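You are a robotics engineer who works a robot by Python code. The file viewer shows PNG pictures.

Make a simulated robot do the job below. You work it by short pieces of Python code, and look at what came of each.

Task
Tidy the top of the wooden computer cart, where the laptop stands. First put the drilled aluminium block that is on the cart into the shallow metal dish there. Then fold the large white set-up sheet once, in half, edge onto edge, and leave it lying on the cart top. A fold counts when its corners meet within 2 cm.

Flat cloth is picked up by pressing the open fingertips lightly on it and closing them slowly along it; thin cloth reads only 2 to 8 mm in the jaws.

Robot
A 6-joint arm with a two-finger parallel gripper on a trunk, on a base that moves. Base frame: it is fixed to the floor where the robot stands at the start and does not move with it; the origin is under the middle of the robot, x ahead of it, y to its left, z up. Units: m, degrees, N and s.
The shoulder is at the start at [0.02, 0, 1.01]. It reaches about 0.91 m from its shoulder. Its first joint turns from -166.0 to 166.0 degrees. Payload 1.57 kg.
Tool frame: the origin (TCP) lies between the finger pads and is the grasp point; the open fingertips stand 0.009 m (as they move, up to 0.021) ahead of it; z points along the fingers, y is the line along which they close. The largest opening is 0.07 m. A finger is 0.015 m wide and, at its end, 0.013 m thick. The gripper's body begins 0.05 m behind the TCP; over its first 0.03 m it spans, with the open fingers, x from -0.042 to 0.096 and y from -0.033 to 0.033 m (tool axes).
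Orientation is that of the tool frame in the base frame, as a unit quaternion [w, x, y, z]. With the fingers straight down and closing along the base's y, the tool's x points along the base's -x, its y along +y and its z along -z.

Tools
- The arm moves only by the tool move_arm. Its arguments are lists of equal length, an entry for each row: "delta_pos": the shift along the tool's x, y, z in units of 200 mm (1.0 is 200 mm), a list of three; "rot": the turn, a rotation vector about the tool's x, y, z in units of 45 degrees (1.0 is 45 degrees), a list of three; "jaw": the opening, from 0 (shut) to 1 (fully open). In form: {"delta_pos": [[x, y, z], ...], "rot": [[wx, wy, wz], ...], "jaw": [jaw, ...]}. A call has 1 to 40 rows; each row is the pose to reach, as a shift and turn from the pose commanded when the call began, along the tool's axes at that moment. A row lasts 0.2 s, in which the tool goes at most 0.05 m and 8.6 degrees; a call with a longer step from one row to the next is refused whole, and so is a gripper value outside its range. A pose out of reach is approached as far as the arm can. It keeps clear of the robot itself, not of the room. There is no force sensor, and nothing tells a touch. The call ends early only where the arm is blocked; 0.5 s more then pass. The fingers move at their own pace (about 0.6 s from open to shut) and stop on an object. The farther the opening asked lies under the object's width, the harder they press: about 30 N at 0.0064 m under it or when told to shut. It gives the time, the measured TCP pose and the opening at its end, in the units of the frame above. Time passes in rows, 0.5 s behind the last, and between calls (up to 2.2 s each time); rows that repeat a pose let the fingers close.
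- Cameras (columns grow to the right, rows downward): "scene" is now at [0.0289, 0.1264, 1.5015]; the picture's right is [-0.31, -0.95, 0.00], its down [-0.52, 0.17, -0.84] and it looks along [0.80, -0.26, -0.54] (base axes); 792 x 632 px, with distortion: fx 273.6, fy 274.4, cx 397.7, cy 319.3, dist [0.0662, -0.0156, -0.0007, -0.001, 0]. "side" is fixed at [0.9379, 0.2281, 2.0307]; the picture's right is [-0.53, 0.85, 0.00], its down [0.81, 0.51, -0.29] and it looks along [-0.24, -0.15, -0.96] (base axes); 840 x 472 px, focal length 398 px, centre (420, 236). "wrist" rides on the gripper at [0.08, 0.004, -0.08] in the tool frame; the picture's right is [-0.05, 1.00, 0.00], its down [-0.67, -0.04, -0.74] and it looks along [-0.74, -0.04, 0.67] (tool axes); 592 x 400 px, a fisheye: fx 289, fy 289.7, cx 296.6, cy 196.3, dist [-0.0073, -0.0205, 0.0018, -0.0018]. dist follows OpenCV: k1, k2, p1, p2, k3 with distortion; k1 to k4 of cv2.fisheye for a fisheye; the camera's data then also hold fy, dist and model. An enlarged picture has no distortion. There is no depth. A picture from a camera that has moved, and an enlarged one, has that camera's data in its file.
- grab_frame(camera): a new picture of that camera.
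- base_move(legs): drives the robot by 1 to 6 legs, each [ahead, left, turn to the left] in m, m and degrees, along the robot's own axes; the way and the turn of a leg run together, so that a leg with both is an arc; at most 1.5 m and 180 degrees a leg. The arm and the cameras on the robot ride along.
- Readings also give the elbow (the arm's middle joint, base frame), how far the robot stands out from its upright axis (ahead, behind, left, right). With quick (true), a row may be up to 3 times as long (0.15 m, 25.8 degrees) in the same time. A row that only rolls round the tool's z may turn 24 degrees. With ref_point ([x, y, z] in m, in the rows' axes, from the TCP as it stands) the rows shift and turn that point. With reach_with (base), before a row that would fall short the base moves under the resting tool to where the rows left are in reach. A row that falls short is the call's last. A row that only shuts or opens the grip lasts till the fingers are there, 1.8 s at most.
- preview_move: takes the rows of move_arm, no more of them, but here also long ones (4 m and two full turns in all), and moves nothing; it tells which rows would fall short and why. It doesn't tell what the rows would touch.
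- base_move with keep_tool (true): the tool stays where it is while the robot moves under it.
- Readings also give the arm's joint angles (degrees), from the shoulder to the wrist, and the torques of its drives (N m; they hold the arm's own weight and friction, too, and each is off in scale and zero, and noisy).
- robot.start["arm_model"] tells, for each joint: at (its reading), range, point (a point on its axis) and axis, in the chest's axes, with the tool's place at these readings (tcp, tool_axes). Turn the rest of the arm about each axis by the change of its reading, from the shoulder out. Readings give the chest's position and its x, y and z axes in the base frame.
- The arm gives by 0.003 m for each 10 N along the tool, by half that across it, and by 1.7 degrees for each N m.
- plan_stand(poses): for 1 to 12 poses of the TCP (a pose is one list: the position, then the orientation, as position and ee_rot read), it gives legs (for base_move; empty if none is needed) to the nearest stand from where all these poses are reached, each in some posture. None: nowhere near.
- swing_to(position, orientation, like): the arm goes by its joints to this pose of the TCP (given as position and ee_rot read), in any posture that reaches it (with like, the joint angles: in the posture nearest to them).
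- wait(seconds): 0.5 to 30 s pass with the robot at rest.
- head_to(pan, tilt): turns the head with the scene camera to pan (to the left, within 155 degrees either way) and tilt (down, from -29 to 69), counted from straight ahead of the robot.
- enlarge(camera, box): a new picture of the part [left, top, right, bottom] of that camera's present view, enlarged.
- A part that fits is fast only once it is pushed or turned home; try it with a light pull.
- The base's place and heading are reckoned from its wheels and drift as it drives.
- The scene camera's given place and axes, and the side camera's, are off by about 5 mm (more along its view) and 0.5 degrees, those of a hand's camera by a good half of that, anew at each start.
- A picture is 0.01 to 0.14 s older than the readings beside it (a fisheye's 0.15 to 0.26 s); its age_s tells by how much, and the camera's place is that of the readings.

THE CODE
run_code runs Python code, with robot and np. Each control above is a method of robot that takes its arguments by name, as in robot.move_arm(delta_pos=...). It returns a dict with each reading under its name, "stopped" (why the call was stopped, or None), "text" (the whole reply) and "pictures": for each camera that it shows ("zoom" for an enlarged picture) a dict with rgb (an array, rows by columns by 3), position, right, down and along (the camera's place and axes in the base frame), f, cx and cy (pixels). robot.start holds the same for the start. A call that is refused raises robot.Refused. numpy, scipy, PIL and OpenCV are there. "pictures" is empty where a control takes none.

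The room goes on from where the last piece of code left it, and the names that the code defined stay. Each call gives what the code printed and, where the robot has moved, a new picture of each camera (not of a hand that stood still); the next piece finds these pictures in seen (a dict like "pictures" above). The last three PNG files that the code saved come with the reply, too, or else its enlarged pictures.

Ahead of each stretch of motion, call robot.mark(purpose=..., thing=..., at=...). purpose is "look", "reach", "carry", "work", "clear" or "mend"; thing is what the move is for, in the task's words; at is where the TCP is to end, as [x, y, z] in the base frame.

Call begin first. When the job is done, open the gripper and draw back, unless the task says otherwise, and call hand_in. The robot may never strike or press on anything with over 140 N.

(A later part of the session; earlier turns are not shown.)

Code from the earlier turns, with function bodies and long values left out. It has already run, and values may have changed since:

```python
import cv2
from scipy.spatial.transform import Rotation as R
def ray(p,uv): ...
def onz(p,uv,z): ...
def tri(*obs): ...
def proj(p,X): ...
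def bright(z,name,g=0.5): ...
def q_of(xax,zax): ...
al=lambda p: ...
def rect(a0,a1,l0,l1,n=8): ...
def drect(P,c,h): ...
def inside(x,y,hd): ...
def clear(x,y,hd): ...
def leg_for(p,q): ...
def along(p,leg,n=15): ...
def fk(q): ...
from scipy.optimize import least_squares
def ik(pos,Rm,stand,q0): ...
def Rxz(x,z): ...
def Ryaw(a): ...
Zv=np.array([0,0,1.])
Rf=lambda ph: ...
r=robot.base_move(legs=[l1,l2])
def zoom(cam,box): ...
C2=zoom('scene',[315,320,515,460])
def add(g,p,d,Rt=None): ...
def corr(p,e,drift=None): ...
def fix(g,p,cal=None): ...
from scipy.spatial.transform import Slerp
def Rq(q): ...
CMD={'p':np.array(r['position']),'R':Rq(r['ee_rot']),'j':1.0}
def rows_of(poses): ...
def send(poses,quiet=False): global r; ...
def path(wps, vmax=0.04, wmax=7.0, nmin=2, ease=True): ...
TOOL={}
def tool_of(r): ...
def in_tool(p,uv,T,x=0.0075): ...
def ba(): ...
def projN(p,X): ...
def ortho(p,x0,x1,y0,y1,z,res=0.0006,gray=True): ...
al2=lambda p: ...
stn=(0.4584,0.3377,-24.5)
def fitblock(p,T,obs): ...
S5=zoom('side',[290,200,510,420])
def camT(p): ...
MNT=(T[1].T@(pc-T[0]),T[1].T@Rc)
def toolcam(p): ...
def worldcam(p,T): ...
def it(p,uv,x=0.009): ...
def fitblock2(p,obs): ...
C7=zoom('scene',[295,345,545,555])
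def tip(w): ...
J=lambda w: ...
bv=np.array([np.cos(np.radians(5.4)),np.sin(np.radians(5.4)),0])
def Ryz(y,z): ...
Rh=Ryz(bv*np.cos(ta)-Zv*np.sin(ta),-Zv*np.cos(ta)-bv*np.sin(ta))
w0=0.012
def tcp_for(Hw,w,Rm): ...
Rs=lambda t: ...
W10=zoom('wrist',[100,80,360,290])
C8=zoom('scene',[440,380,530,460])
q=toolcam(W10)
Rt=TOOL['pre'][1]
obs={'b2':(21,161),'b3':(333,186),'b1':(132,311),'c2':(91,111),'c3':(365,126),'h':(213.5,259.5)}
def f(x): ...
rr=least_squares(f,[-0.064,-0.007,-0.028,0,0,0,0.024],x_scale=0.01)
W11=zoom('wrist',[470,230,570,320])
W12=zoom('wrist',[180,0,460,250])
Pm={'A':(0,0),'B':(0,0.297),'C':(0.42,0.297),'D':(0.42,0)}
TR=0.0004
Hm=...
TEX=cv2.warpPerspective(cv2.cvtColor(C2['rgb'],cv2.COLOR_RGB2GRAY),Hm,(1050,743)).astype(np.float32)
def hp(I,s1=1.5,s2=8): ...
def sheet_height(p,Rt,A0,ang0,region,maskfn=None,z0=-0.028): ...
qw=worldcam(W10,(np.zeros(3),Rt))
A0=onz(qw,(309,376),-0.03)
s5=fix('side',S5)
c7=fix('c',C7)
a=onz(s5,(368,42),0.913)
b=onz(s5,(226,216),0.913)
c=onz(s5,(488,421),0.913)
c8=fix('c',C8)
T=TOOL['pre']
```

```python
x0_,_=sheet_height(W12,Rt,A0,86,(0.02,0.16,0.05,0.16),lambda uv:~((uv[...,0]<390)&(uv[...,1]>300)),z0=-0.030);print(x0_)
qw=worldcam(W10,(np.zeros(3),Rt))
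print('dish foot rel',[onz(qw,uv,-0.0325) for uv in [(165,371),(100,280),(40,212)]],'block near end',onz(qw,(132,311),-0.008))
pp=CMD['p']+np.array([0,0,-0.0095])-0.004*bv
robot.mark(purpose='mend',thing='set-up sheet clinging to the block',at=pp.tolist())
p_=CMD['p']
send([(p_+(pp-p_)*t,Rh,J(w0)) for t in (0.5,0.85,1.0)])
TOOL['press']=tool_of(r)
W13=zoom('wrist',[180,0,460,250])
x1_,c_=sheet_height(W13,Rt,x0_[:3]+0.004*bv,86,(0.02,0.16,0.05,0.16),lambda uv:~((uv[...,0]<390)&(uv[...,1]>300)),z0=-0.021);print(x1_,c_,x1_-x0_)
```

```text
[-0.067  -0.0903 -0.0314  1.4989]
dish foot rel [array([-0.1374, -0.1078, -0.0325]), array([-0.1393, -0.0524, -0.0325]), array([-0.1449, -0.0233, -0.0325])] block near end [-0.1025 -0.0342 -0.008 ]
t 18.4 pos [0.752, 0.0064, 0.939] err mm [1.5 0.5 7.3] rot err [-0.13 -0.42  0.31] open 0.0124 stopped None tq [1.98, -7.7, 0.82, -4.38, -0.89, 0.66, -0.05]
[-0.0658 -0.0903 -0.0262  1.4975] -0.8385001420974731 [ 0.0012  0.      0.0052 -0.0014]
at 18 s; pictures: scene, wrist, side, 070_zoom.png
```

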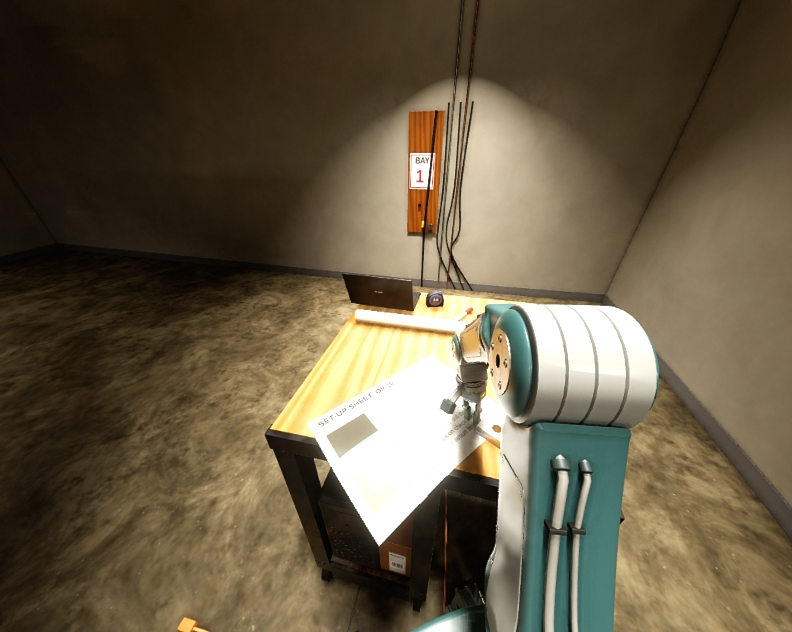

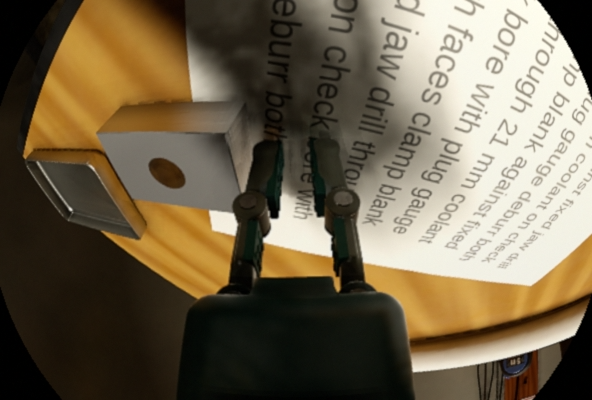

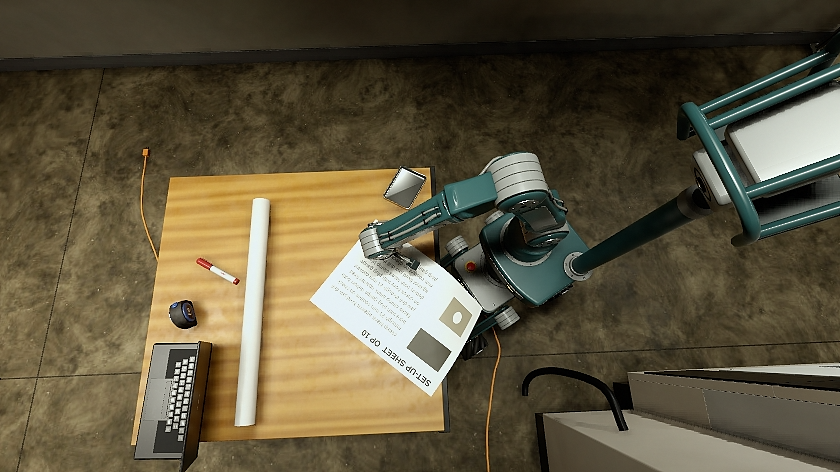

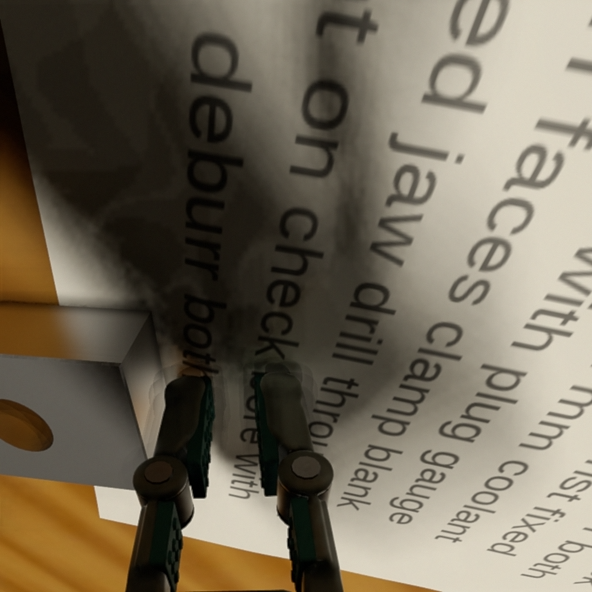

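```python
H0=CMD['p']+Rh@np.array([0,w0/2+0.003,tip(w0)])+np.array([0,0,0.0035])
ps=[(tcp_for(H0,w0,Rh),Rh,J(w0))]
for w in np.linspace(0.016,0.058,11):
    slide=max(0,w-0.045)
    ps.append((tcp_for(H0+bv*slide,w,Rh),Rh,J(w)))
robot.mark(purpose='mend',thing='push the block off the set-up sheet',at=ps[-1][0].tolist())
send(ps)
TOOL['pushed']=tool_of(r)
W14=zoom('wrist',[20,60,340,300]);C9=zoom('scene',[450,380,560,470])
```

```text
t 21.3 pos [0.74, 0.005, 0.9333] err mm [0.3 0.1 0.8] rot err [-0.09 -0.18 -0.02] open 0.0589 stopped None tq [-0.36, -12.83, 0.69, -10.02, -0.16, 0.22, 0.08]
at 21 s; pictures: scene, wrist, side, 073_zoom.png, 074_zoom.png
```

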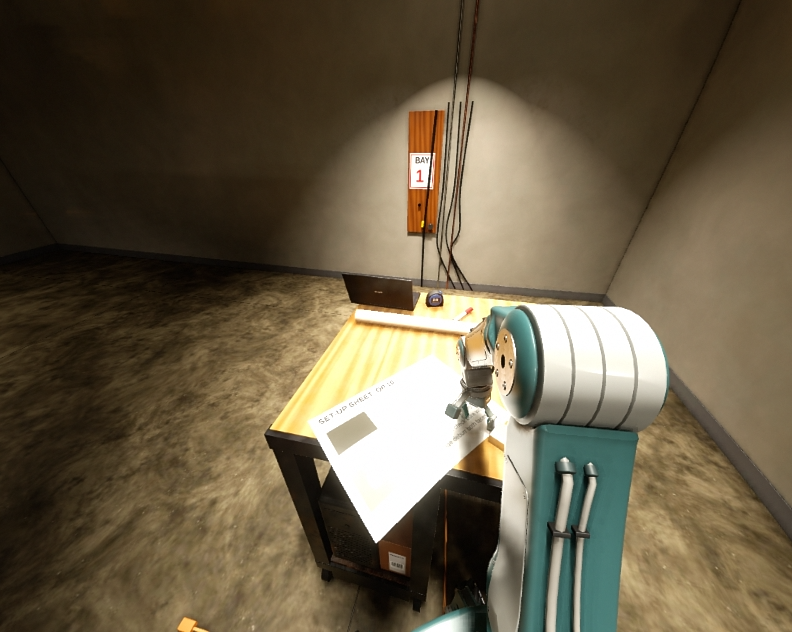

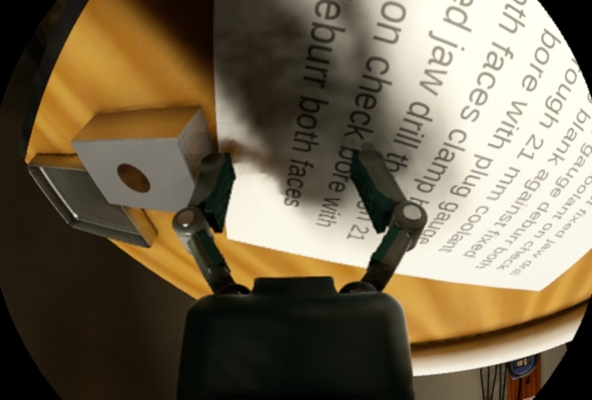

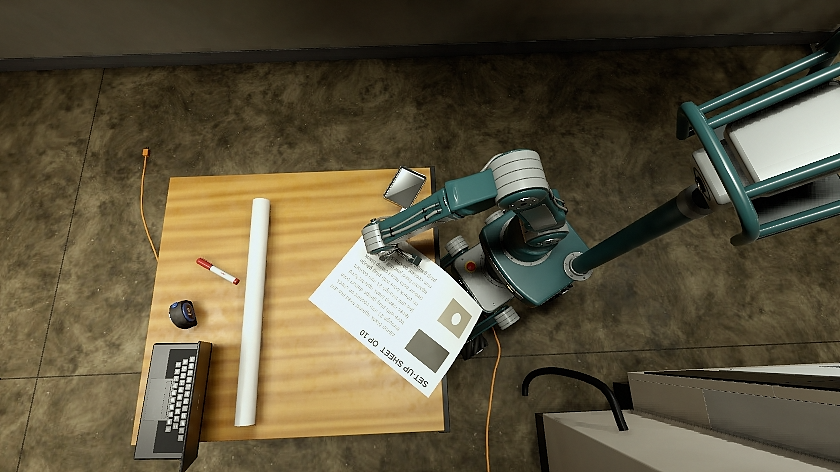

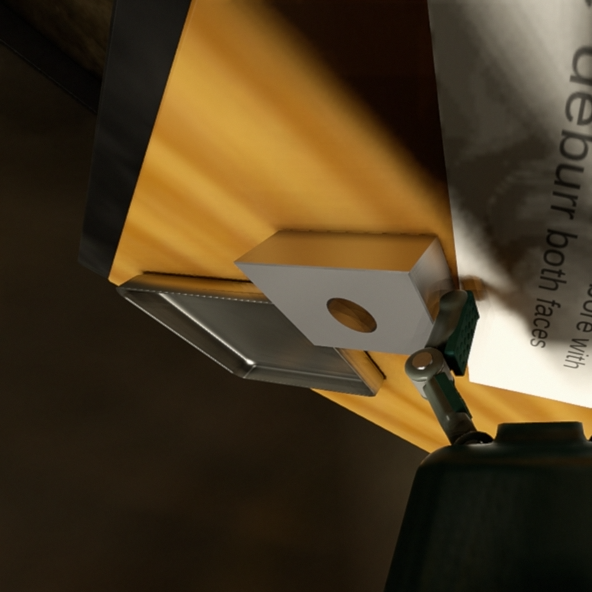

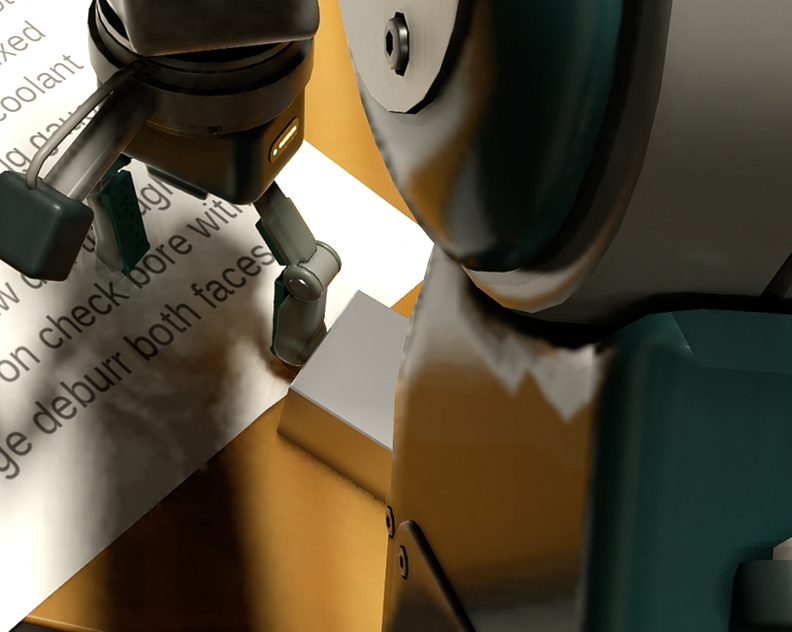

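```python
T=TOOL['pushed'];q=worldcam(W14,T);c9=fix('c',C9)
for nm,uv in {'b2':(233,263),'b3':(410,273),'b1':(314,344),'h':(352,315)}.items(): print(nm,onz(q,uv,0.9355))
for nm,uv in {'c2':(279,231),'c3':(437,236),'edge1':(430,0),'edge2':(457,270),'A':(470,382),'dish':(385,378)}.items(): print(nm,onz(q,uv,0.9115))
for nm,uv in {'b3':(290,388),'b4':(359,290)}.items(): print('scene',nm,onz(c9,uv,0.9365))
for nm,uv in {'c3':(278,432),'e1':(10,630),'e2':(285,398),'e3':(395,308),'e4':(420,285)}.items(): print('scene',nm,onz(c9,uv,0.9125))
```

```text
b2 [0.615  0.0162 0.9355]
b3 [0.6915 0.0241 0.9355]
b1 [ 0.6208 -0.0332  0.9355]
h [ 0.6557 -0.0045  0.9355]
c2 [0.6158 0.0166 0.9115]
c3 [0.6917 0.0247 0.9115]
edge1 [0.7054 0.0888 0.9115]
edge2 [0.6971 0.0088 0.9115]
A [ 0.6886 -0.0867  0.9115]
dish [ 0.6203 -0.1023  0.9115]
scene b3 [0.6929 0.0249 0.9365]
scene b4 [ 0.698  -0.0248  0.9365]
scene c3 [0.693  0.0244 0.9125]
scene e1 [0.7103 0.1411 0.9125]
scene e2 [0.6984 0.0118 0.9125]
scene e3 [ 0.6923 -0.0472  0.9125]
scene e4 [ 0.6914 -0.0623  0.9125]
at 21 s; pictures: none, as the robot has not moved
```

```python
p_=CMD['p'].copy();dr=0.014*np.array([np.cos(np.radians(35)),np.sin(np.radians(35)),0]);j_=CMD['j']
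ps=[(p_+[0,0,-0.0015],Rh,j_)]+[(p_+[0,0,-0.0015]+dr*t,Rh,j_) for t in (0.3,0.7,1.0)]+[(p_+dr+[0,0,0.006],Rh,j_)]
robot.mark(purpose='mend',thing='slide the set-up sheet clear of the block',at=(p_+dr).tolist())
send(ps)
bc=np.array([0.6575,-0.0043,0.937]);yb2=6.0
sl=Slerp([0,1],R.from_matrix([CMD['R'],Ryaw(yb2)]));Rs=lambda t:sl(t).as_matrix();p_=CMD['p']
ps=path([(p_+[-0.002,0,0.03],Rs(0.08),j_),([0.70,0.003,0.985],Rs(0.55),0.95),(bc+[0.002,0,0.028],Rs(1),1.0)],vmax=0.025,wmax=8)
robot.mark(purpose='reach',thing='drilled aluminium block',at=bc.tolist())
send(ps)
TOOL['pre2']=tool_of(r)
W15=zoom('wrist',[100,0,460,280]);S6=zoom('side',[290,160,510,410])
```

```text
t 22.8 pos [0.7529, 0.0125, 0.9393] err mm [ 1.7 -0.4  0.8] rot err [-0.09 -0.18 -0.02] open 0.0585 stopped None tq [0.35, -13.32, 0.72, -10.3, -0.23, 0.39, -0.1]
t 25.9 pos [0.66, -0.0041, 0.9656] err mm [0.5 0.2 0.6] rot err [-0.01  0.11  0.19] open 0.0696 stopped None tq [0.4, -9.27, 1.01, -11.64, -0.09, 0.43, -0.01]
at 26 s; pictures: scene, wrist, side, 078_zoom.png, 079_zoom.png
```

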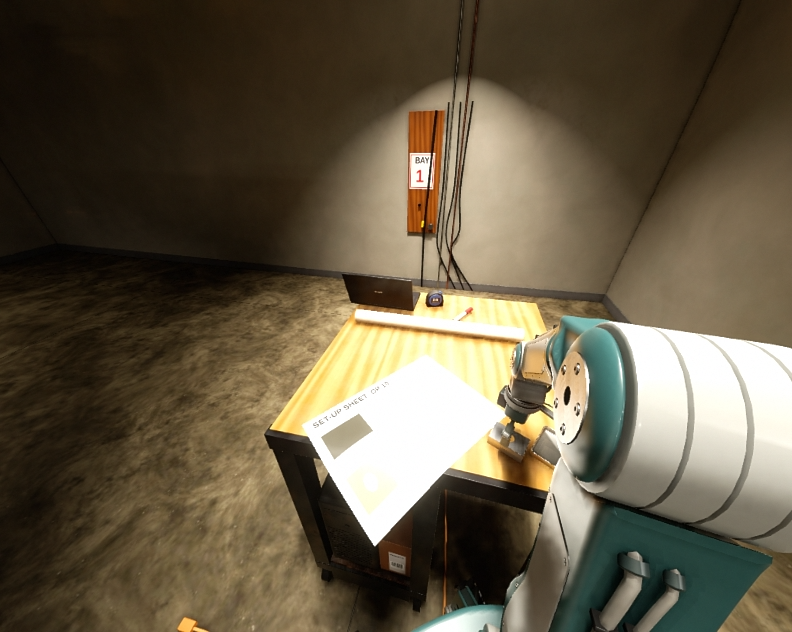

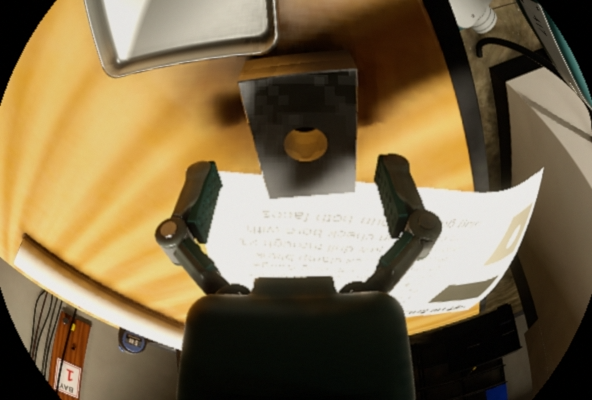

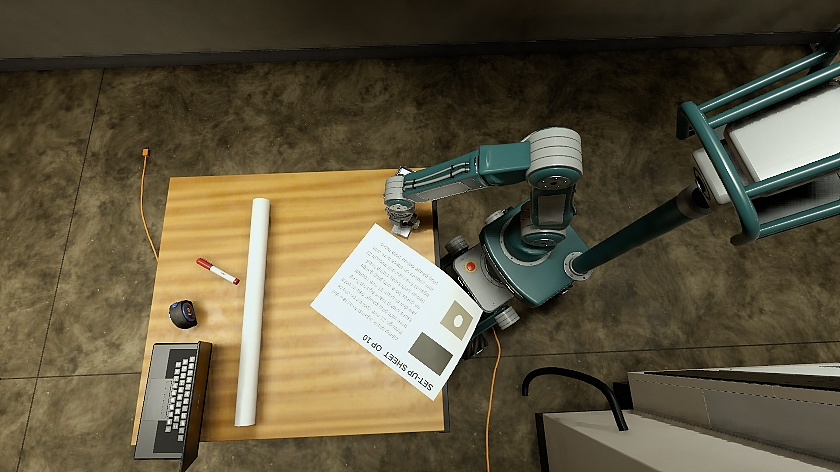

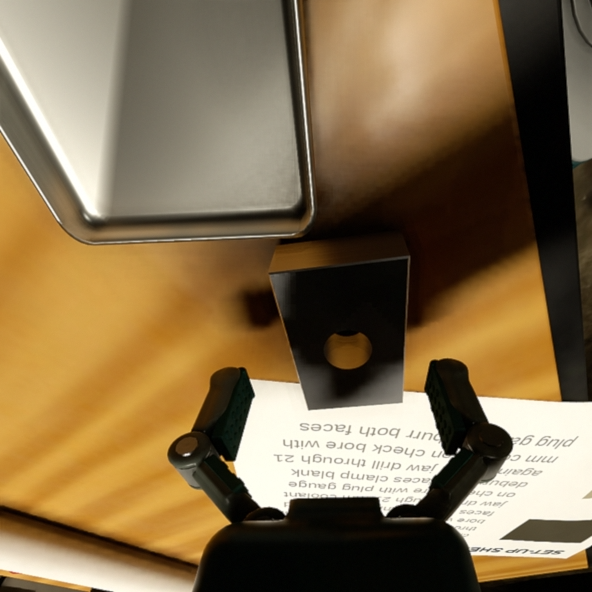

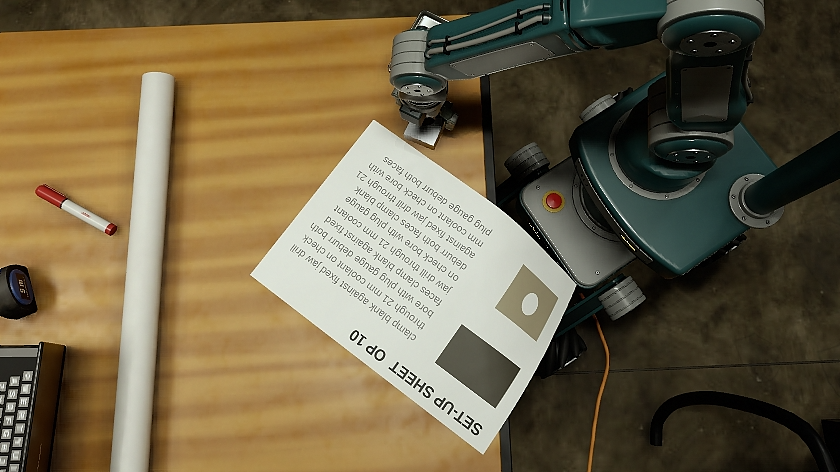

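```python
T=TOOL['pre2'];q=worldcam(W15,T)
pb=np.array([onz(q,uv,0.9362) for uv in [(269,274),(409,257),(402,402),(309,409)]]);print(pb)
cb2=pb.mean(0);lg=(pb[2]+pb[3]-pb[0]-pb[1])/2;sh=(pb[1]+pb[2]-pb[0]-pb[3])/2
yb2=(np.degrees(np.arctan2(lg[1],lg[0]))+np.degrees(np.arctan2(sh[1],sh[0]))-90)/2;print(cb2,yb2)
rim=[onz(q,uv,0.926) for uv in [(110,243),(280,235),(311,200),(299,0),(60,226),(0,130)]];print(np.array(rim))
g=np.array([cb2[0],cb2[1],0.9385])
robot.mark(purpose='reach',thing='drilled aluminium block',at=g.tolist())
ps=path([(g,Ryaw(yb2),1)],vmax=0.018)+[(g,Ryaw(yb2),0.75),(g,Ryaw(yb2),0.58)]
send(ps)
assert 0.046<r['opening']<0.053
gd=np.array([0.5600,-0.0640,0.958])
robot.mark(purpose='carry',thing='drilled aluminium block',at=[0.56,-0.064,0.94])
ps=path([(g+[0.001,0,0.022],Ryaw(yb2),0.58),(g+[-0.02,-0.012,0.036],Ryaw(yb2),0.58),(gd+[0.015,0.009,0.012],Ryaw(4.2),0.58),(gd,Ryaw(4),0.58)],vmax=0.025)
send(ps)
TOOL['over2']=tool_of(r)
W16=zoom('wrist',[150,0,450,300]);S7=zoom('side',[360,150,450,230])
```

```text
[[ 0.6289 -0.0306  0.9362]
 [ 0.6203  0.0183  0.9362]
 [ 0.6935  0.0311  0.9362]
 [ 0.7016 -0.0172  0.9362]]
[0.6611 0.0004 0.9362] 9.963871931928246
[[ 0.6254 -0.0894  0.926 ]
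 [ 0.6193 -0.0271  0.926 ]
 [ 0.6078 -0.0159  0.926 ]
 [ 0.567  -0.0184  0.926 ]
 [ 0.6205 -0.1042  0.926 ]
 [ 0.595  -0.1063  0.926 ]]
t 27.8 pos [0.661, 0.0006, 0.9395] err mm [-0.1  0.2  1. ] rot err [-0.36  0.2   0.13] open 0.0504 stopped None tq [-0.1, -9.98, 0.72, -9.43, 0.09, 0.43, -0.14]
t 30.0 pos [0.56, -0.0656, 0.9585] err mm [-0.  -1.6  0.5] rot err [-0.11 -0.12  0.24] open 0.0504 stopped None tq [-0.32, -12.2, 1.07, -12.14, -0.15, 0.37, 0.03]
at 30 s; pictures: scene, wrist, side, 083_zoom.png, 084_zoom.png
```

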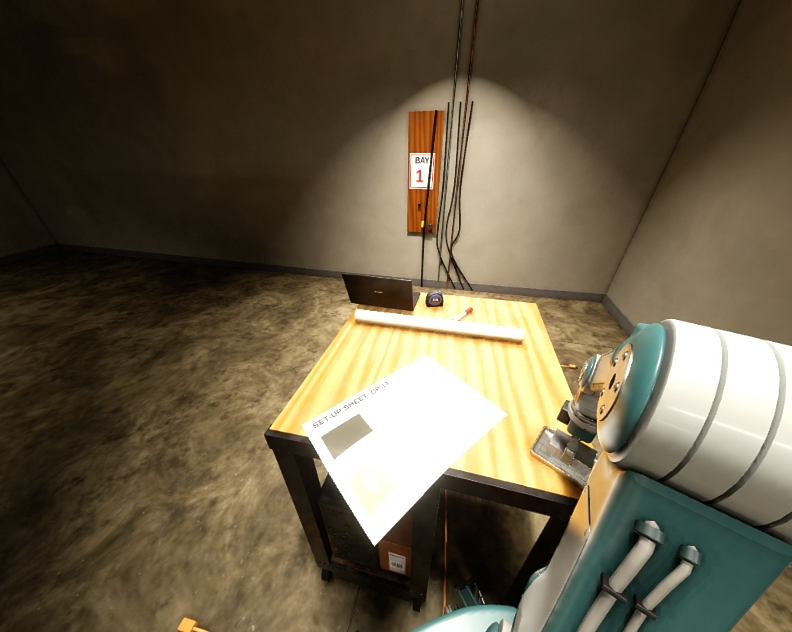

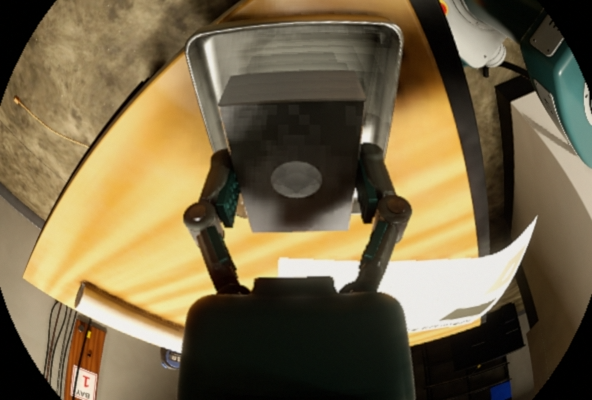

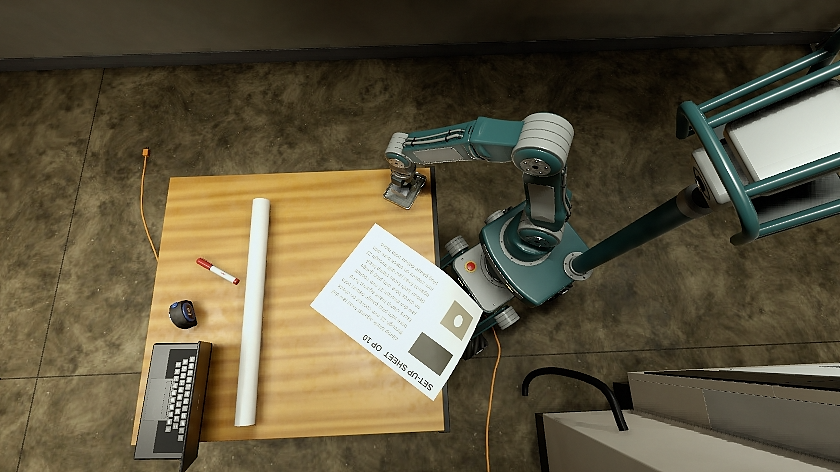

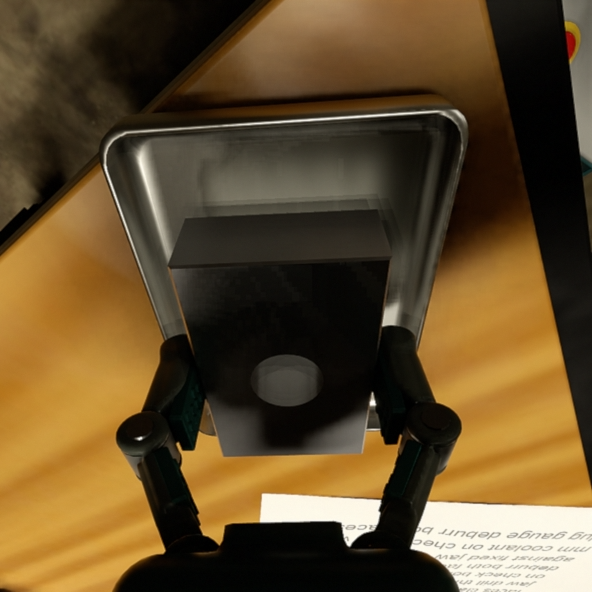

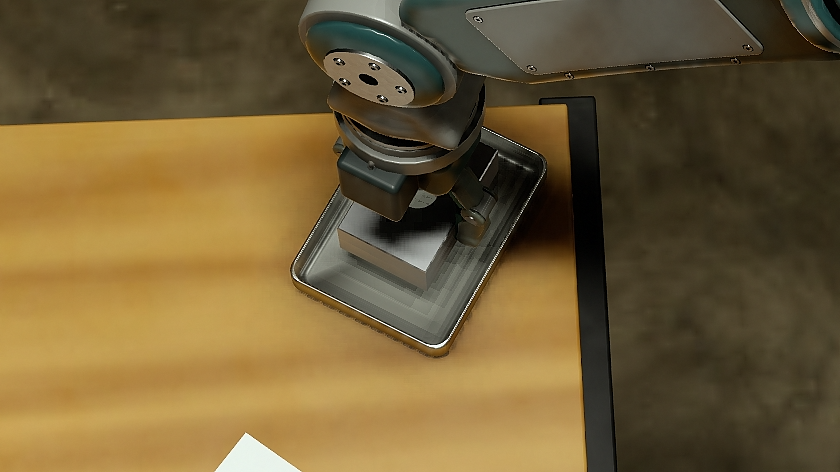

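```python
T=TOOL['over2'];q=worldcam(W16,T)
rim=np.array([T[1].T@(onz(q,uv,0.926)-T[0]) for uv in [(102,165),(160,330),(466,140),(421,345),(150,128),(420,108),(375,430)]]);print(rim)
off=np.array([(rim[4:6,0].mean()+rim[6,0])/2,rim[:4,1].mean(),0]);print(off)
gd2=CMD['p']+T[1]@off*[1,1,0];gd2[2]=0.9395
assert np.abs(off).max()<0.008
robot.mark(purpose='carry',thing='drilled aluminium block',at=gd2.tolist())
Rd=Ryaw(4)
send([(gd2+[0,0,0.011],Rd,0.58),(gd2+[0,0,0.004],Rd,0.58),(gd2,Rd,0.58),(gd2,Rd,0.58),(gd2,Rd,J(0.057))])
TOOL['in']=tool_of(r)
W17=zoom('wrist',[150,0,450,300]);S8=zoom('side',[370,250,500,420]);C10=zoom('scene',[295,390,465,555])
```

```text
[[ 0.0502 -0.0442  0.0325]
 [-0.002  -0.0445  0.0326]
 [ 0.0508  0.0459  0.0323]
 [-0.0136  0.0471  0.0324]
 [ 0.0574 -0.0297  0.0325]
 [ 0.058   0.0336  0.0323]
 [-0.0625  0.0359  0.0325]]
[-0.0024  0.0011  0.    ]
t 31.7 pos [0.5631, -0.0634, 0.9416] err mm [ 0.8 -0.7  2.1] rot err [-0.46  0.1  -0.22] open 0.0591 stopped None tq [-0.34, -9.16, 0.84, -6.99, 0.03, 1.15, 0.04]
at 32 s; pictures: scene, wrist, side, 087_zoom.png, 088_zoom.png, 089_zoom.png
```

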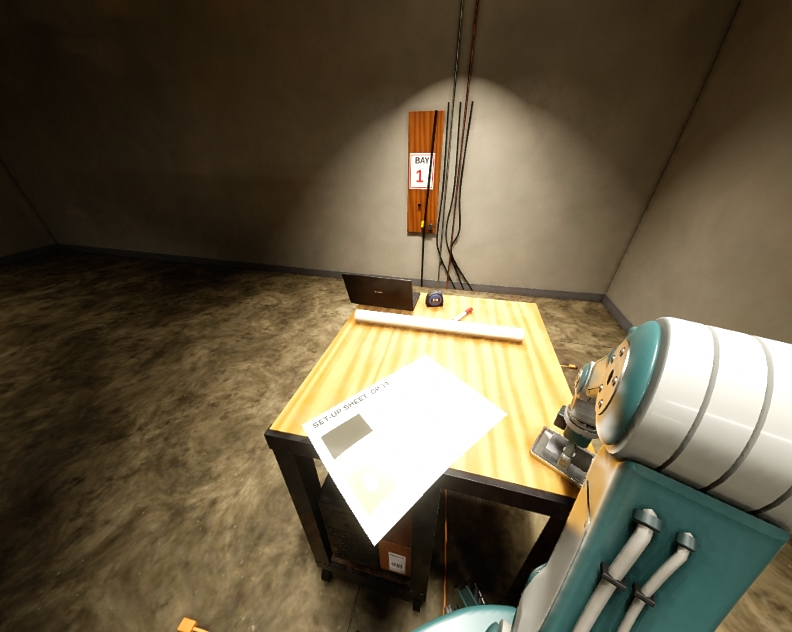

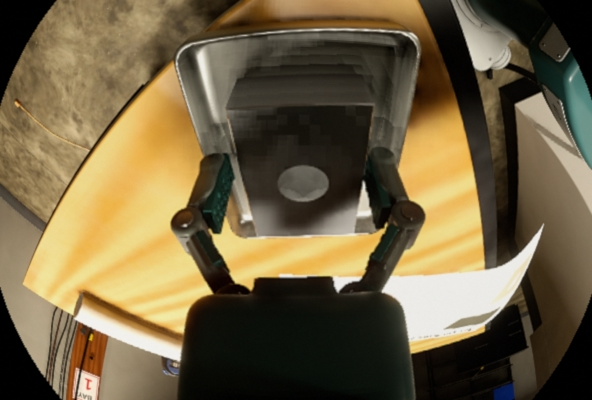

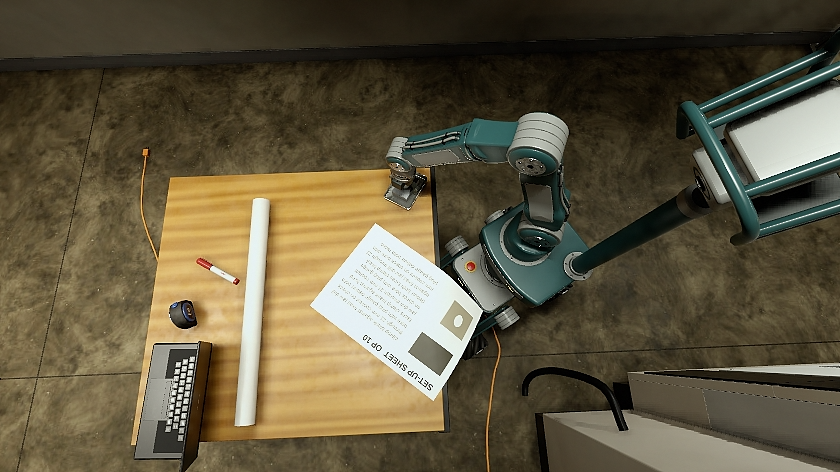

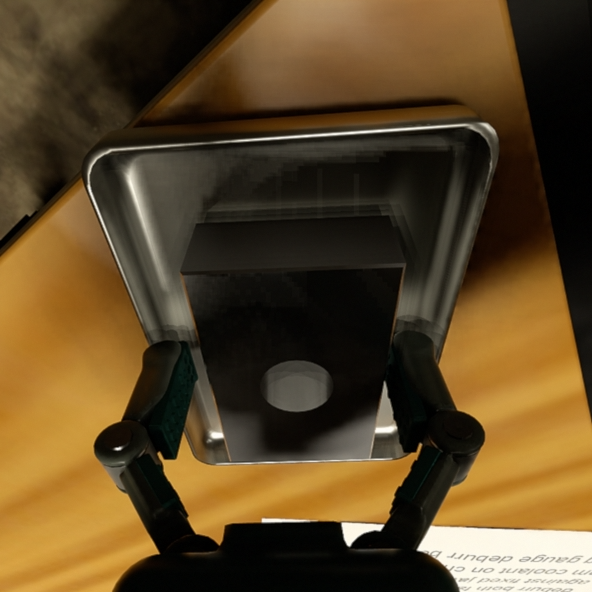

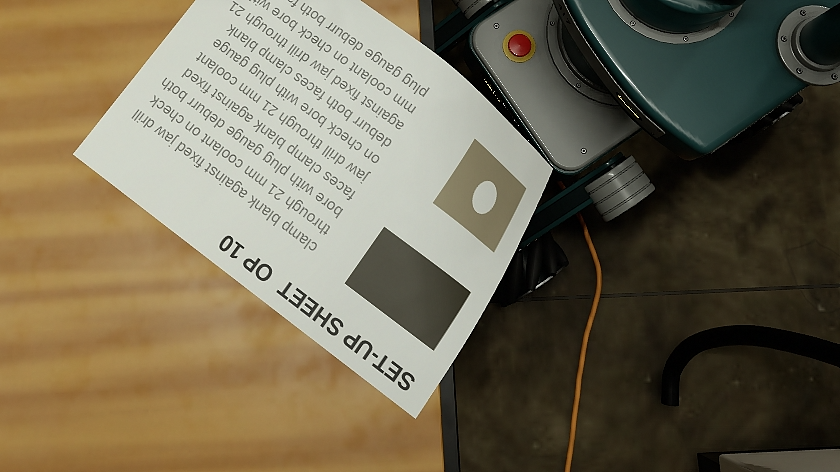

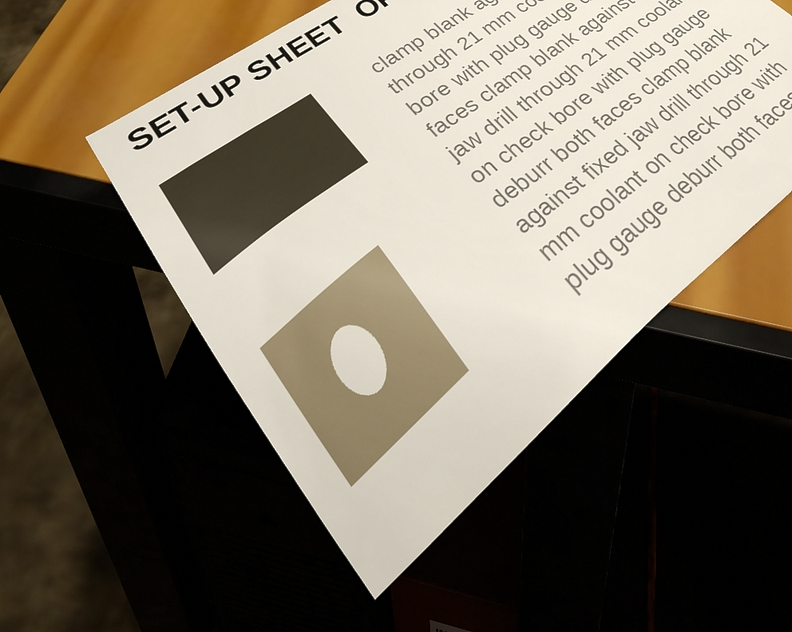

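```python
s8=fix('side',S8);c10=fix('c',C10)
def edge_pts(p,a,b,n=40,half=25,thr=None):
    g_=cv2.GaussianBlur(cv2.cvtColor(p['rgb'],cv2.COLOR_RGB2GRAY).astype(np.float32),(0,0),0.8)
    a=np.array(a,float);b=np.array(b,float);d=(b-a)/np.linalg.norm(b-a);nn=np.array([-d[1],d[0]]);out=[]
    for t in np.linspace(0.02,0.98,n):
        ss=np.arange(-half,half,0.25);pts=(a+(b-a)*t)[None]+ss[:,None]*nn
        val=cv2.remap(g_,pts[:,0].astype(np.float32)[None],pts[:,1].astype(np.float32)[None],cv2.INTER_LINEAR)[0]
        out.append(pts[np.argmax(np.abs(np.gradient(val)))])
    return np.array(out)
def curve3(p1,e1_,p2,e2_):
    e2d=np.vstack([np.linspace(e2_[i],e2_[i+1],8,endpoint=False) for i in range(len(e2_)-1)]);out=[]
    for uv in e1_:
        rs=[tri((p1,uv),(p2,w)) for w in e2d];k=int(np.argmin([x[1][0] for x in rs]));out.append(np.r_[rs[k][0],rs[k][1][0]])
    return np.array(out)
Cn=tri((s8,(415.5,418)),(c10,(85.5,138)));Dn=tri((s8,(552,170)),(c10,(375,600)));print('C',Cn,'D',Dn)
ed=curve3(s8,edge_pts(S8,(415.5,418),(552,170),n=20,half=14),c10,edge_pts(C10,(85.5,138),(375,600),half=14))
sarc=np.r_[np.linalg.norm(ed[0,:3]-Cn[0]),np.linalg.norm(np.diff(ed[:,:3],axis=0),axis=1)].cumsum()
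for e,s_ in zip(ed,sarc): print(round(s_,3),e,al2(e[:3]))
for k,(a,b) in {'t1':((261,348),(496,252)),'t2':((378,245),(433,203)),'t3':((469,370),(474,139)),'t4':((352,487),(527,189)),'k1':((159,185),(434,350)),'k2':((311,94),(345,283)),'k3':((368,162),(384,227)),'k4':((213,274),(471,292))}.items():
    X,e=tri((c10,a),(s8,b));print(k,X,al2(X),round(e[0],4))
s6=fix('side',S6);An=onz(s6,(373.5,120),0.913);Bn=onz(s6,(250,274),0.913);print('A',An,'B',Bn,np.degrees(np.arctan2(*(Cn[0]-Bn)[[1,0]])))
print('frame outer top edge',[al2(onz(s8,uv,0.912)) for uv in [(454,380),(458,460),(433,20)]],'wood',[al2(onz(s8,uv,0.912)) for uv in [(441,400),(418,10)]])
print('wood edge scene',[al2(onz(c10,uv,0.912)) for uv in [(0,160),(95,176),(680,304),(790,330)]],'frame',[al2(onz(c10,uv,0.912)) for uv in [(650,327),(790,358)]])
```

```text
C (array([1.023 , 0.3244, 0.913 ]), [0.0002836427024474372, 0.0002836427024474039]) D (array([0.7406, 0.3236, 0.8315]), [0.00012646480864217323, 0.00012646480864222565])
0.007 [1.0182 0.3246 0.9086 0.    ] [0.6622 0.0384]
0.02 [1.0051 0.3256 0.9103 0.    ] [0.652  0.0302]
0.033 [0.9921 0.3261 0.9089 0.    ] [0.6416 0.0224]
0.046 [0.979  0.327  0.9082 0.    ] [0.6314 0.0142]
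0.059 [0.9657 0.3278 0.9081 0.    ] [0.621  0.0059]
0.073 [0.9525 0.3284 0.9052 0.0001] [ 0.6104 -0.0021]
0.086 [0.9391 0.329  0.903  0.0001] [ 0.5998 -0.0102]
0.1 [0.9256 0.3295 0.9015 0.0001] [ 0.589  -0.0184]
0.114 [0.912  0.3298 0.9006 0.    ] [ 0.578  -0.0264]
0.128 [0.8982 0.3301 0.8957 0.0001] [ 0.5668 -0.0345]
0.143 [0.8842 0.3302 0.8914 0.    ] [ 0.5554 -0.0426]
0.158 [0.87   0.33   0.8865 0.    ] [ 0.5437 -0.0506]
0.174 [0.8556 0.3297 0.8807 0.    ] [ 0.5316 -0.0585]
0.189 [0.841  0.3293 0.8759 0.    ] [ 0.5194 -0.0665]
0.206 [0.826  0.3285 0.8688 0.    ] [ 0.5067 -0.0745]
0.221 [0.811  0.3281 0.8643 0.0001] [ 0.4942 -0.0827]
0.238 [0.7956 0.3273 0.8578 0.0001] [ 0.481  -0.0908]
0.256 [0.7796 0.3265 0.8494 0.0001] [ 0.4674 -0.0993]
0.273 [0.7637 0.3255 0.8436 0.0001] [ 0.4538 -0.1076]
0.291 [0.7474 0.3241 0.8355 0.0001] [ 0.4396 -0.1157]
t1 [0.8508 0.3114 0.8956] [ 0.5173 -0.0463] 0.0006
t2 [0.8456 0.234  0.913 ] [0.4687 0.0143] 0.0001
t3 [0.767  0.2357 0.8956] [ 0.4052 -0.032 ] 0.0001
t4 [0.7766 0.3086 0.8637] [ 0.4548 -0.0863] 0.0005
k1 [0.9622 0.3072 0.9142] [0.6063 0.0209] 0.0001
k2 [0.9563 0.2018 0.9128] [0.5413 0.1039] 0.0001
k3 [0.8913 0.2055 0.9137] [0.49   0.0638] 0.0
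k4 [0.8976 0.3103 0.906 ] [ 0.555  -0.0186] 0.0003
A [ 0.7024 -0.0778  0.913 ] B [ 0.9979 -0.0967  0.913 ] 86.58956644856826
frame outer top edge [array([0.634 , 0.0033]), array([0.7039, 0.0038]), array([0.2827, 0.0041])] wood [array([0.6512, 0.0166]), array([0.2714, 0.0191])]
wood edge scene [array([0.7099, 0.016 ]), array([0.6477, 0.019 ]), array([0.3001, 0.0191]), array([0.2425, 0.018 ])] frame [array([0.3147, 0.003 ]), array([0.2427, 0.0032])]
at 32 s; pictures: none, as the robot has not moved
```

```python
from scipy.optimize import minimize
def elastica(sg,h,phi,Leg=0.062,th0=None,N=40,Lf=0.395,selfc=True,free_x=False):
    # chain from fingertip (sg,h) to far edge AB (0.42,0); theta = tangent angle in (s,z)
    ds=Lf/N;B=Leg**3;t0=np.radians(-90-phi);kc=3e3
    def EG(th):
        c,s_=np.cos(th),np.sin(th)
        x=sg+ds*np.cumsum(c);z=h+ds*np.cumsum(s_)
        d=np.diff(np.r_[t0,th]);wt=np.ones(N);wt[0]=2
        E=0.5*B/ds*(wt*d*d).sum();g=B/ds*(wt*d-np.r_[d[1:],0])
        m=np.full(N,ds);m[-1]*=0.5
        fz=m.copy();fx=np.zeros(N);E+=(m*z).sum()
        pen=np.minimum(z,0);E+=0.5*kc*ds*(pen**2).sum();fz+=kc*ds*pen
        kx=0 if free_x else 100.
        E+=0.5*kx*(x[-1]-0.42)**2;fx[-1]+=kx*(x[-1]-0.42)
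        Fx=np.cumsum(fx[::-1])[::-1];Fz=np.cumsum(fz[::-1])[::-1]
        g+=ds*(-s_*Fx+c*Fz)
        EG.o=(x,z,kx*(x[-1]-0.42),-(kc*ds*pen).sum(),np.abs(d*wt/ds).max())
        return E*1e3,g*1e3
    if th0 is None: th0=t0*np.clip(1-np.arange(N)/(0.6*N),0,1)
    m=minimize(EG,th0,jac=True,method='L-BFGS-B',options=dict(maxiter=3000,ftol=1e-13,gtol=1e-8));EG(m.x)
    return m.x,EG.o
for Leg in (0.062,):
  for phi in (-60,-30,0,30,50,70,90):
    row=[]
    for h in (0.02,0.04,0.06,0.09,0.12,0.15,0.18,0.21,0.24):
        th,o=elastica(0.2,h,phi,Leg,free_x=True);row.append('%.3f'%(0.2+0.42-o[0][-1]))
    print(phi,row)
print('forced: ratio of sideways force to weight on table')
for phi in (30,50,60):
  for sg in (0.25,0.3,0.35,0.395):
    row=[]
    for h in (0.015,0.03,0.05,0.07,0.09,0.12,0.15,0.18):
        th,o=elastica(sg,h,phi,0.062,th0=np.radians(np.interp(np.arange(40),[0,8,18,27,39],[-90-phi,-170,-120,0,0])));row.append('%5.2f'%(o[2]/o[3]))
    print(phi,sg,row)
```

```text
-60 ['0.029', '0.034', '0.042', '0.057', '0.077', '0.101', '0.128', '0.158', '0.189']
-30 ['0.032', '0.039', '0.048', '0.065', '0.086', '0.111', '0.139', '0.168', '0.198']
0 ['0.037', '0.047', '0.058', '0.078', '0.102', '0.127', '0.155', '0.184', '0.214']
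30 ['0.562', '0.057', '0.072', '0.097', '0.123', '0.150', '0.178', '0.206', '0.234']
50 ['0.603', '0.347', '0.085', '0.113', '0.141', '0.168', '0.195', '0.222', '0.249']
70 ['0.416', '0.240', '0.102', '0.133', '0.161', '0.187', '0.213', '0.239', '0.265']
90 ['0.334', '0.105', '0.127', '0.157', '0.183', '0.207', '0.231', '0.256', '0.281']
forced: ratio of sideways force to weight on table
30 0.25 ['-0.13', '-0.07', '-0.01', ' 0.05', ' 0.10', ' 0.16', ' 0.19', ' 0.19']
30 0.3 ['-0.11', '-0.06', '-0.01', ' 0.04', ' 0.08', ' 0.14', ' 0.18', ' 0.21']
30 0.35 ['-0.08', '-0.05', '-0.01', ' 0.03', ' 0.07', ' 0.12', ' 0.17', ' 0.20']
30 0.395 ['-0.04', '-0.04', '-0.00', ' 0.04', ' 0.07', ' 0.12', ' 0.16', ' 0.20']
50 0.25 ['-0.10', '-0.05', ' 0.01', ' 0.07', ' 0.11', ' 0.16', ' 0.17', ' 0.16']
50 0.3 ['-0.08', '-0.04', ' 0.01', ' 0.06', ' 0.10', ' 0.15', ' 0.18', ' 0.20']
50 0.35 ['-0.06', '-0.02', ' 0.02', ' 0.06', ' 0.09', ' 0.14', ' 0.18', ' 0.21']
50 0.395 ['-0.04', '-0.02', ' 0.02', ' 0.06', ' 0.09', ' 0.14', ' 0.17', ' 0.21']
60 0.25 ['-0.09', '-0.04', ' 0.02', ' 0.08', ' 0.12', ' 0.15', ' 0.16', ' 0.14']
60 0.3 ['-0.07', '-0.03', ' 0.02', ' 0.07', ' 0.10', ' 0.15', ' 0.18', ' 0.19']
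60 0.35 ['-0.04', '-0.01', ' 0.03', ' 0.07', ' 0.10', ' 0.15', ' 0.18', ' 0.21']
60 0.395 ['-0.03', '-0.00', ' 0.03', ' 0.07', ' 0.10', ' 0.14', ' 0.18', ' 0.21']
at 32 s; pictures: none, as the robot has not moved
```

```python
ang=86.5
uu=np.array([np.cos(np.radians(ang)),np.sin(np.radians(ang)),0]);vv=np.array([uu[1],-uu[0],0])
def Rp(ph,yaw=0): return R.from_euler('z',yaw,degrees=True).as_matrix()@Rxz(-vv,-Zv*np.cos(np.radians(ph))+uu*np.sin(np.radians(ph)))
Mcd=Cn[0]-0.1485*vv;Mcd[2]=0.913;print(Mcd)
gp=Mcd-0.007*uu;gp[2]=0.903
p_=CMD['p'].copy();j_=CMD['j']
robot.mark(purpose='clear',thing='drilled aluminium block',at=(p_+[0,0,0.05]).tolist())
wp=[(p_+[0,0,0.035],Rd,j_),(p_+[0.04,0.005,0.075],Rp(-3,6),j_),([0.76,0.05,1.035],Rp(-20,2),J(0.055)),([0.87,0.25,1.02],Rp(-52),J(0.05)),(gp+0.062*uu+[0,0,0.06],Rp(-78),J(0.05)),(gp+0.055*uu,Rp(-88),J(0.05))]
ps=path(wp,vmax=0.042,wmax=7.5)
print(len(ps),robot.preview_move(**rows_of(ps))['text'])
q=r['joint angles']
for p1,R1,_ in ps[::2]+[ps[-1]]:
    q,e=ik(p1,R1,stn,q);print(p1,np.round(q),round(e,3))
```

```text
[0.8748 0.3335 0.913 ]
20 every row is in reach
[ 0.5623 -0.0627  0.9603] [ 53.  11.   0. 120.  -0.  49. -81.] 0.0
[ 0.6025 -0.0577  1.0146] [ 47.   6.   0. 117.  -1.  55. -73.] 0.0
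[ 0.6689 -0.0276  1.0279] [ 35.   2.   0. 119.  -7.  50. -56.] 0.0
[0.7358 0.0253 1.0343] [ 19.  -0.   0. 122. -17.  48. -33.] 0.0
[0.7871 0.0821 1.0344] [  3.  -0.   0. 124. -32.  49.  -6.] 0.0
[0.8337 0.1504 1.0303] [-15.   4.   0. 124. -45.  57.  20.] 0.0
[0.8651 0.2237 1.0232] [-30.  11.   0. 120. -52.  69.  37.] 0.0
[0.8742 0.3055 1.0092] [-44.  20.   0. 117. -54.  83.  50.] 0.0
[0.878  0.3829 0.9753] [-54.  34.   0. 110. -54.  96.  60.] 0.0
[0.878  0.3852 0.919 ] [-55.  46.   0. 107. -57. 101.  68.] 0.0
[0.8778 0.3814 0.903 ] [-55.  49.   0. 107. -58. 101.  70.] 0.0
at 32 s; pictures: scene, wrist, side
```

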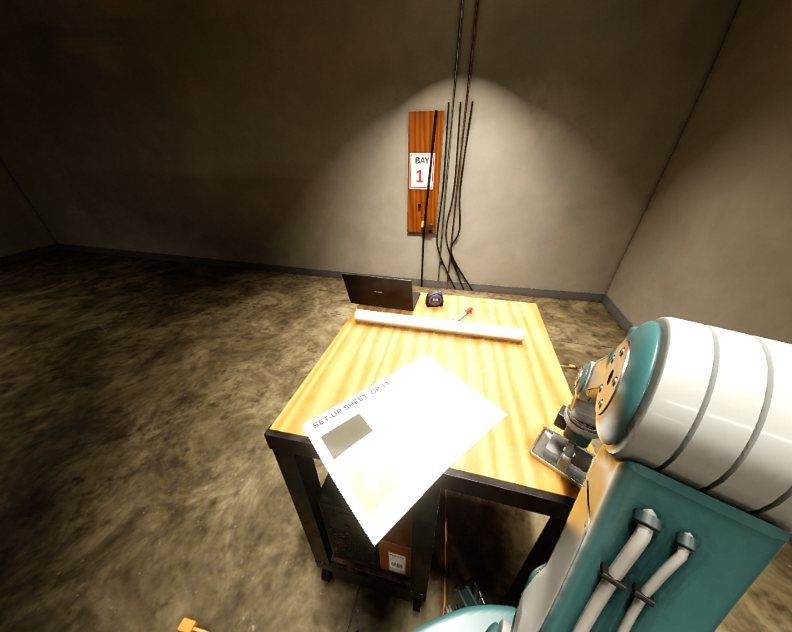

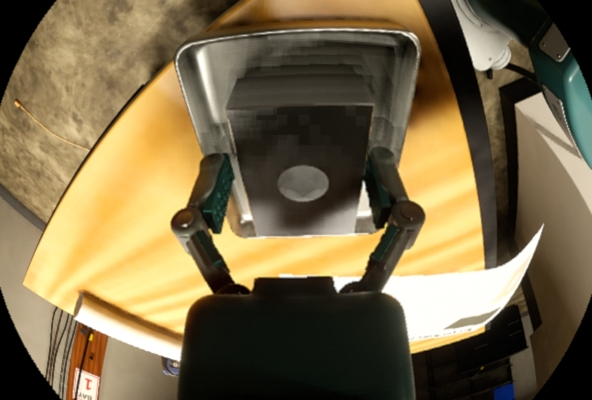

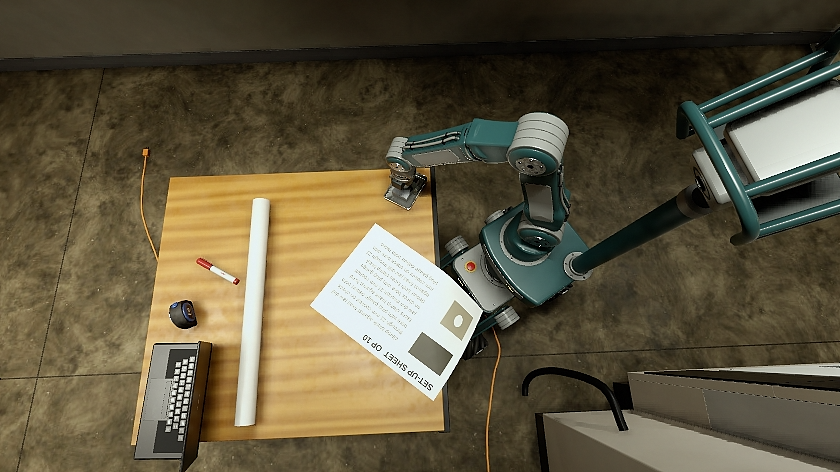

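```python
p_=CMD['p'].copy()
robot.mark(purpose='clear',thing='drilled aluminium block',at=(p_+[0,0,0.04]).tolist())
send([(p_+[0,0,0.008],Rd,j_),(p_+[0,0,0.024],Rd,j_),(p_+[0,0,0.04],Rd,j_)])
S9=zoom('side',[360,150,450,230])
```

```text
t 32.7 pos [0.5631, -0.0639, 0.9804] err mm [ 0.8 -1.2  0.9] rot err [ 0.11  0.23 -0.22] open 0.0577 stopped None tq [0.14, -10.0, 0.68, -11.72, -0.07, 0.38, -0.09]
at 33 s; pictures: scene, wrist, side, 094_zoom.png
```

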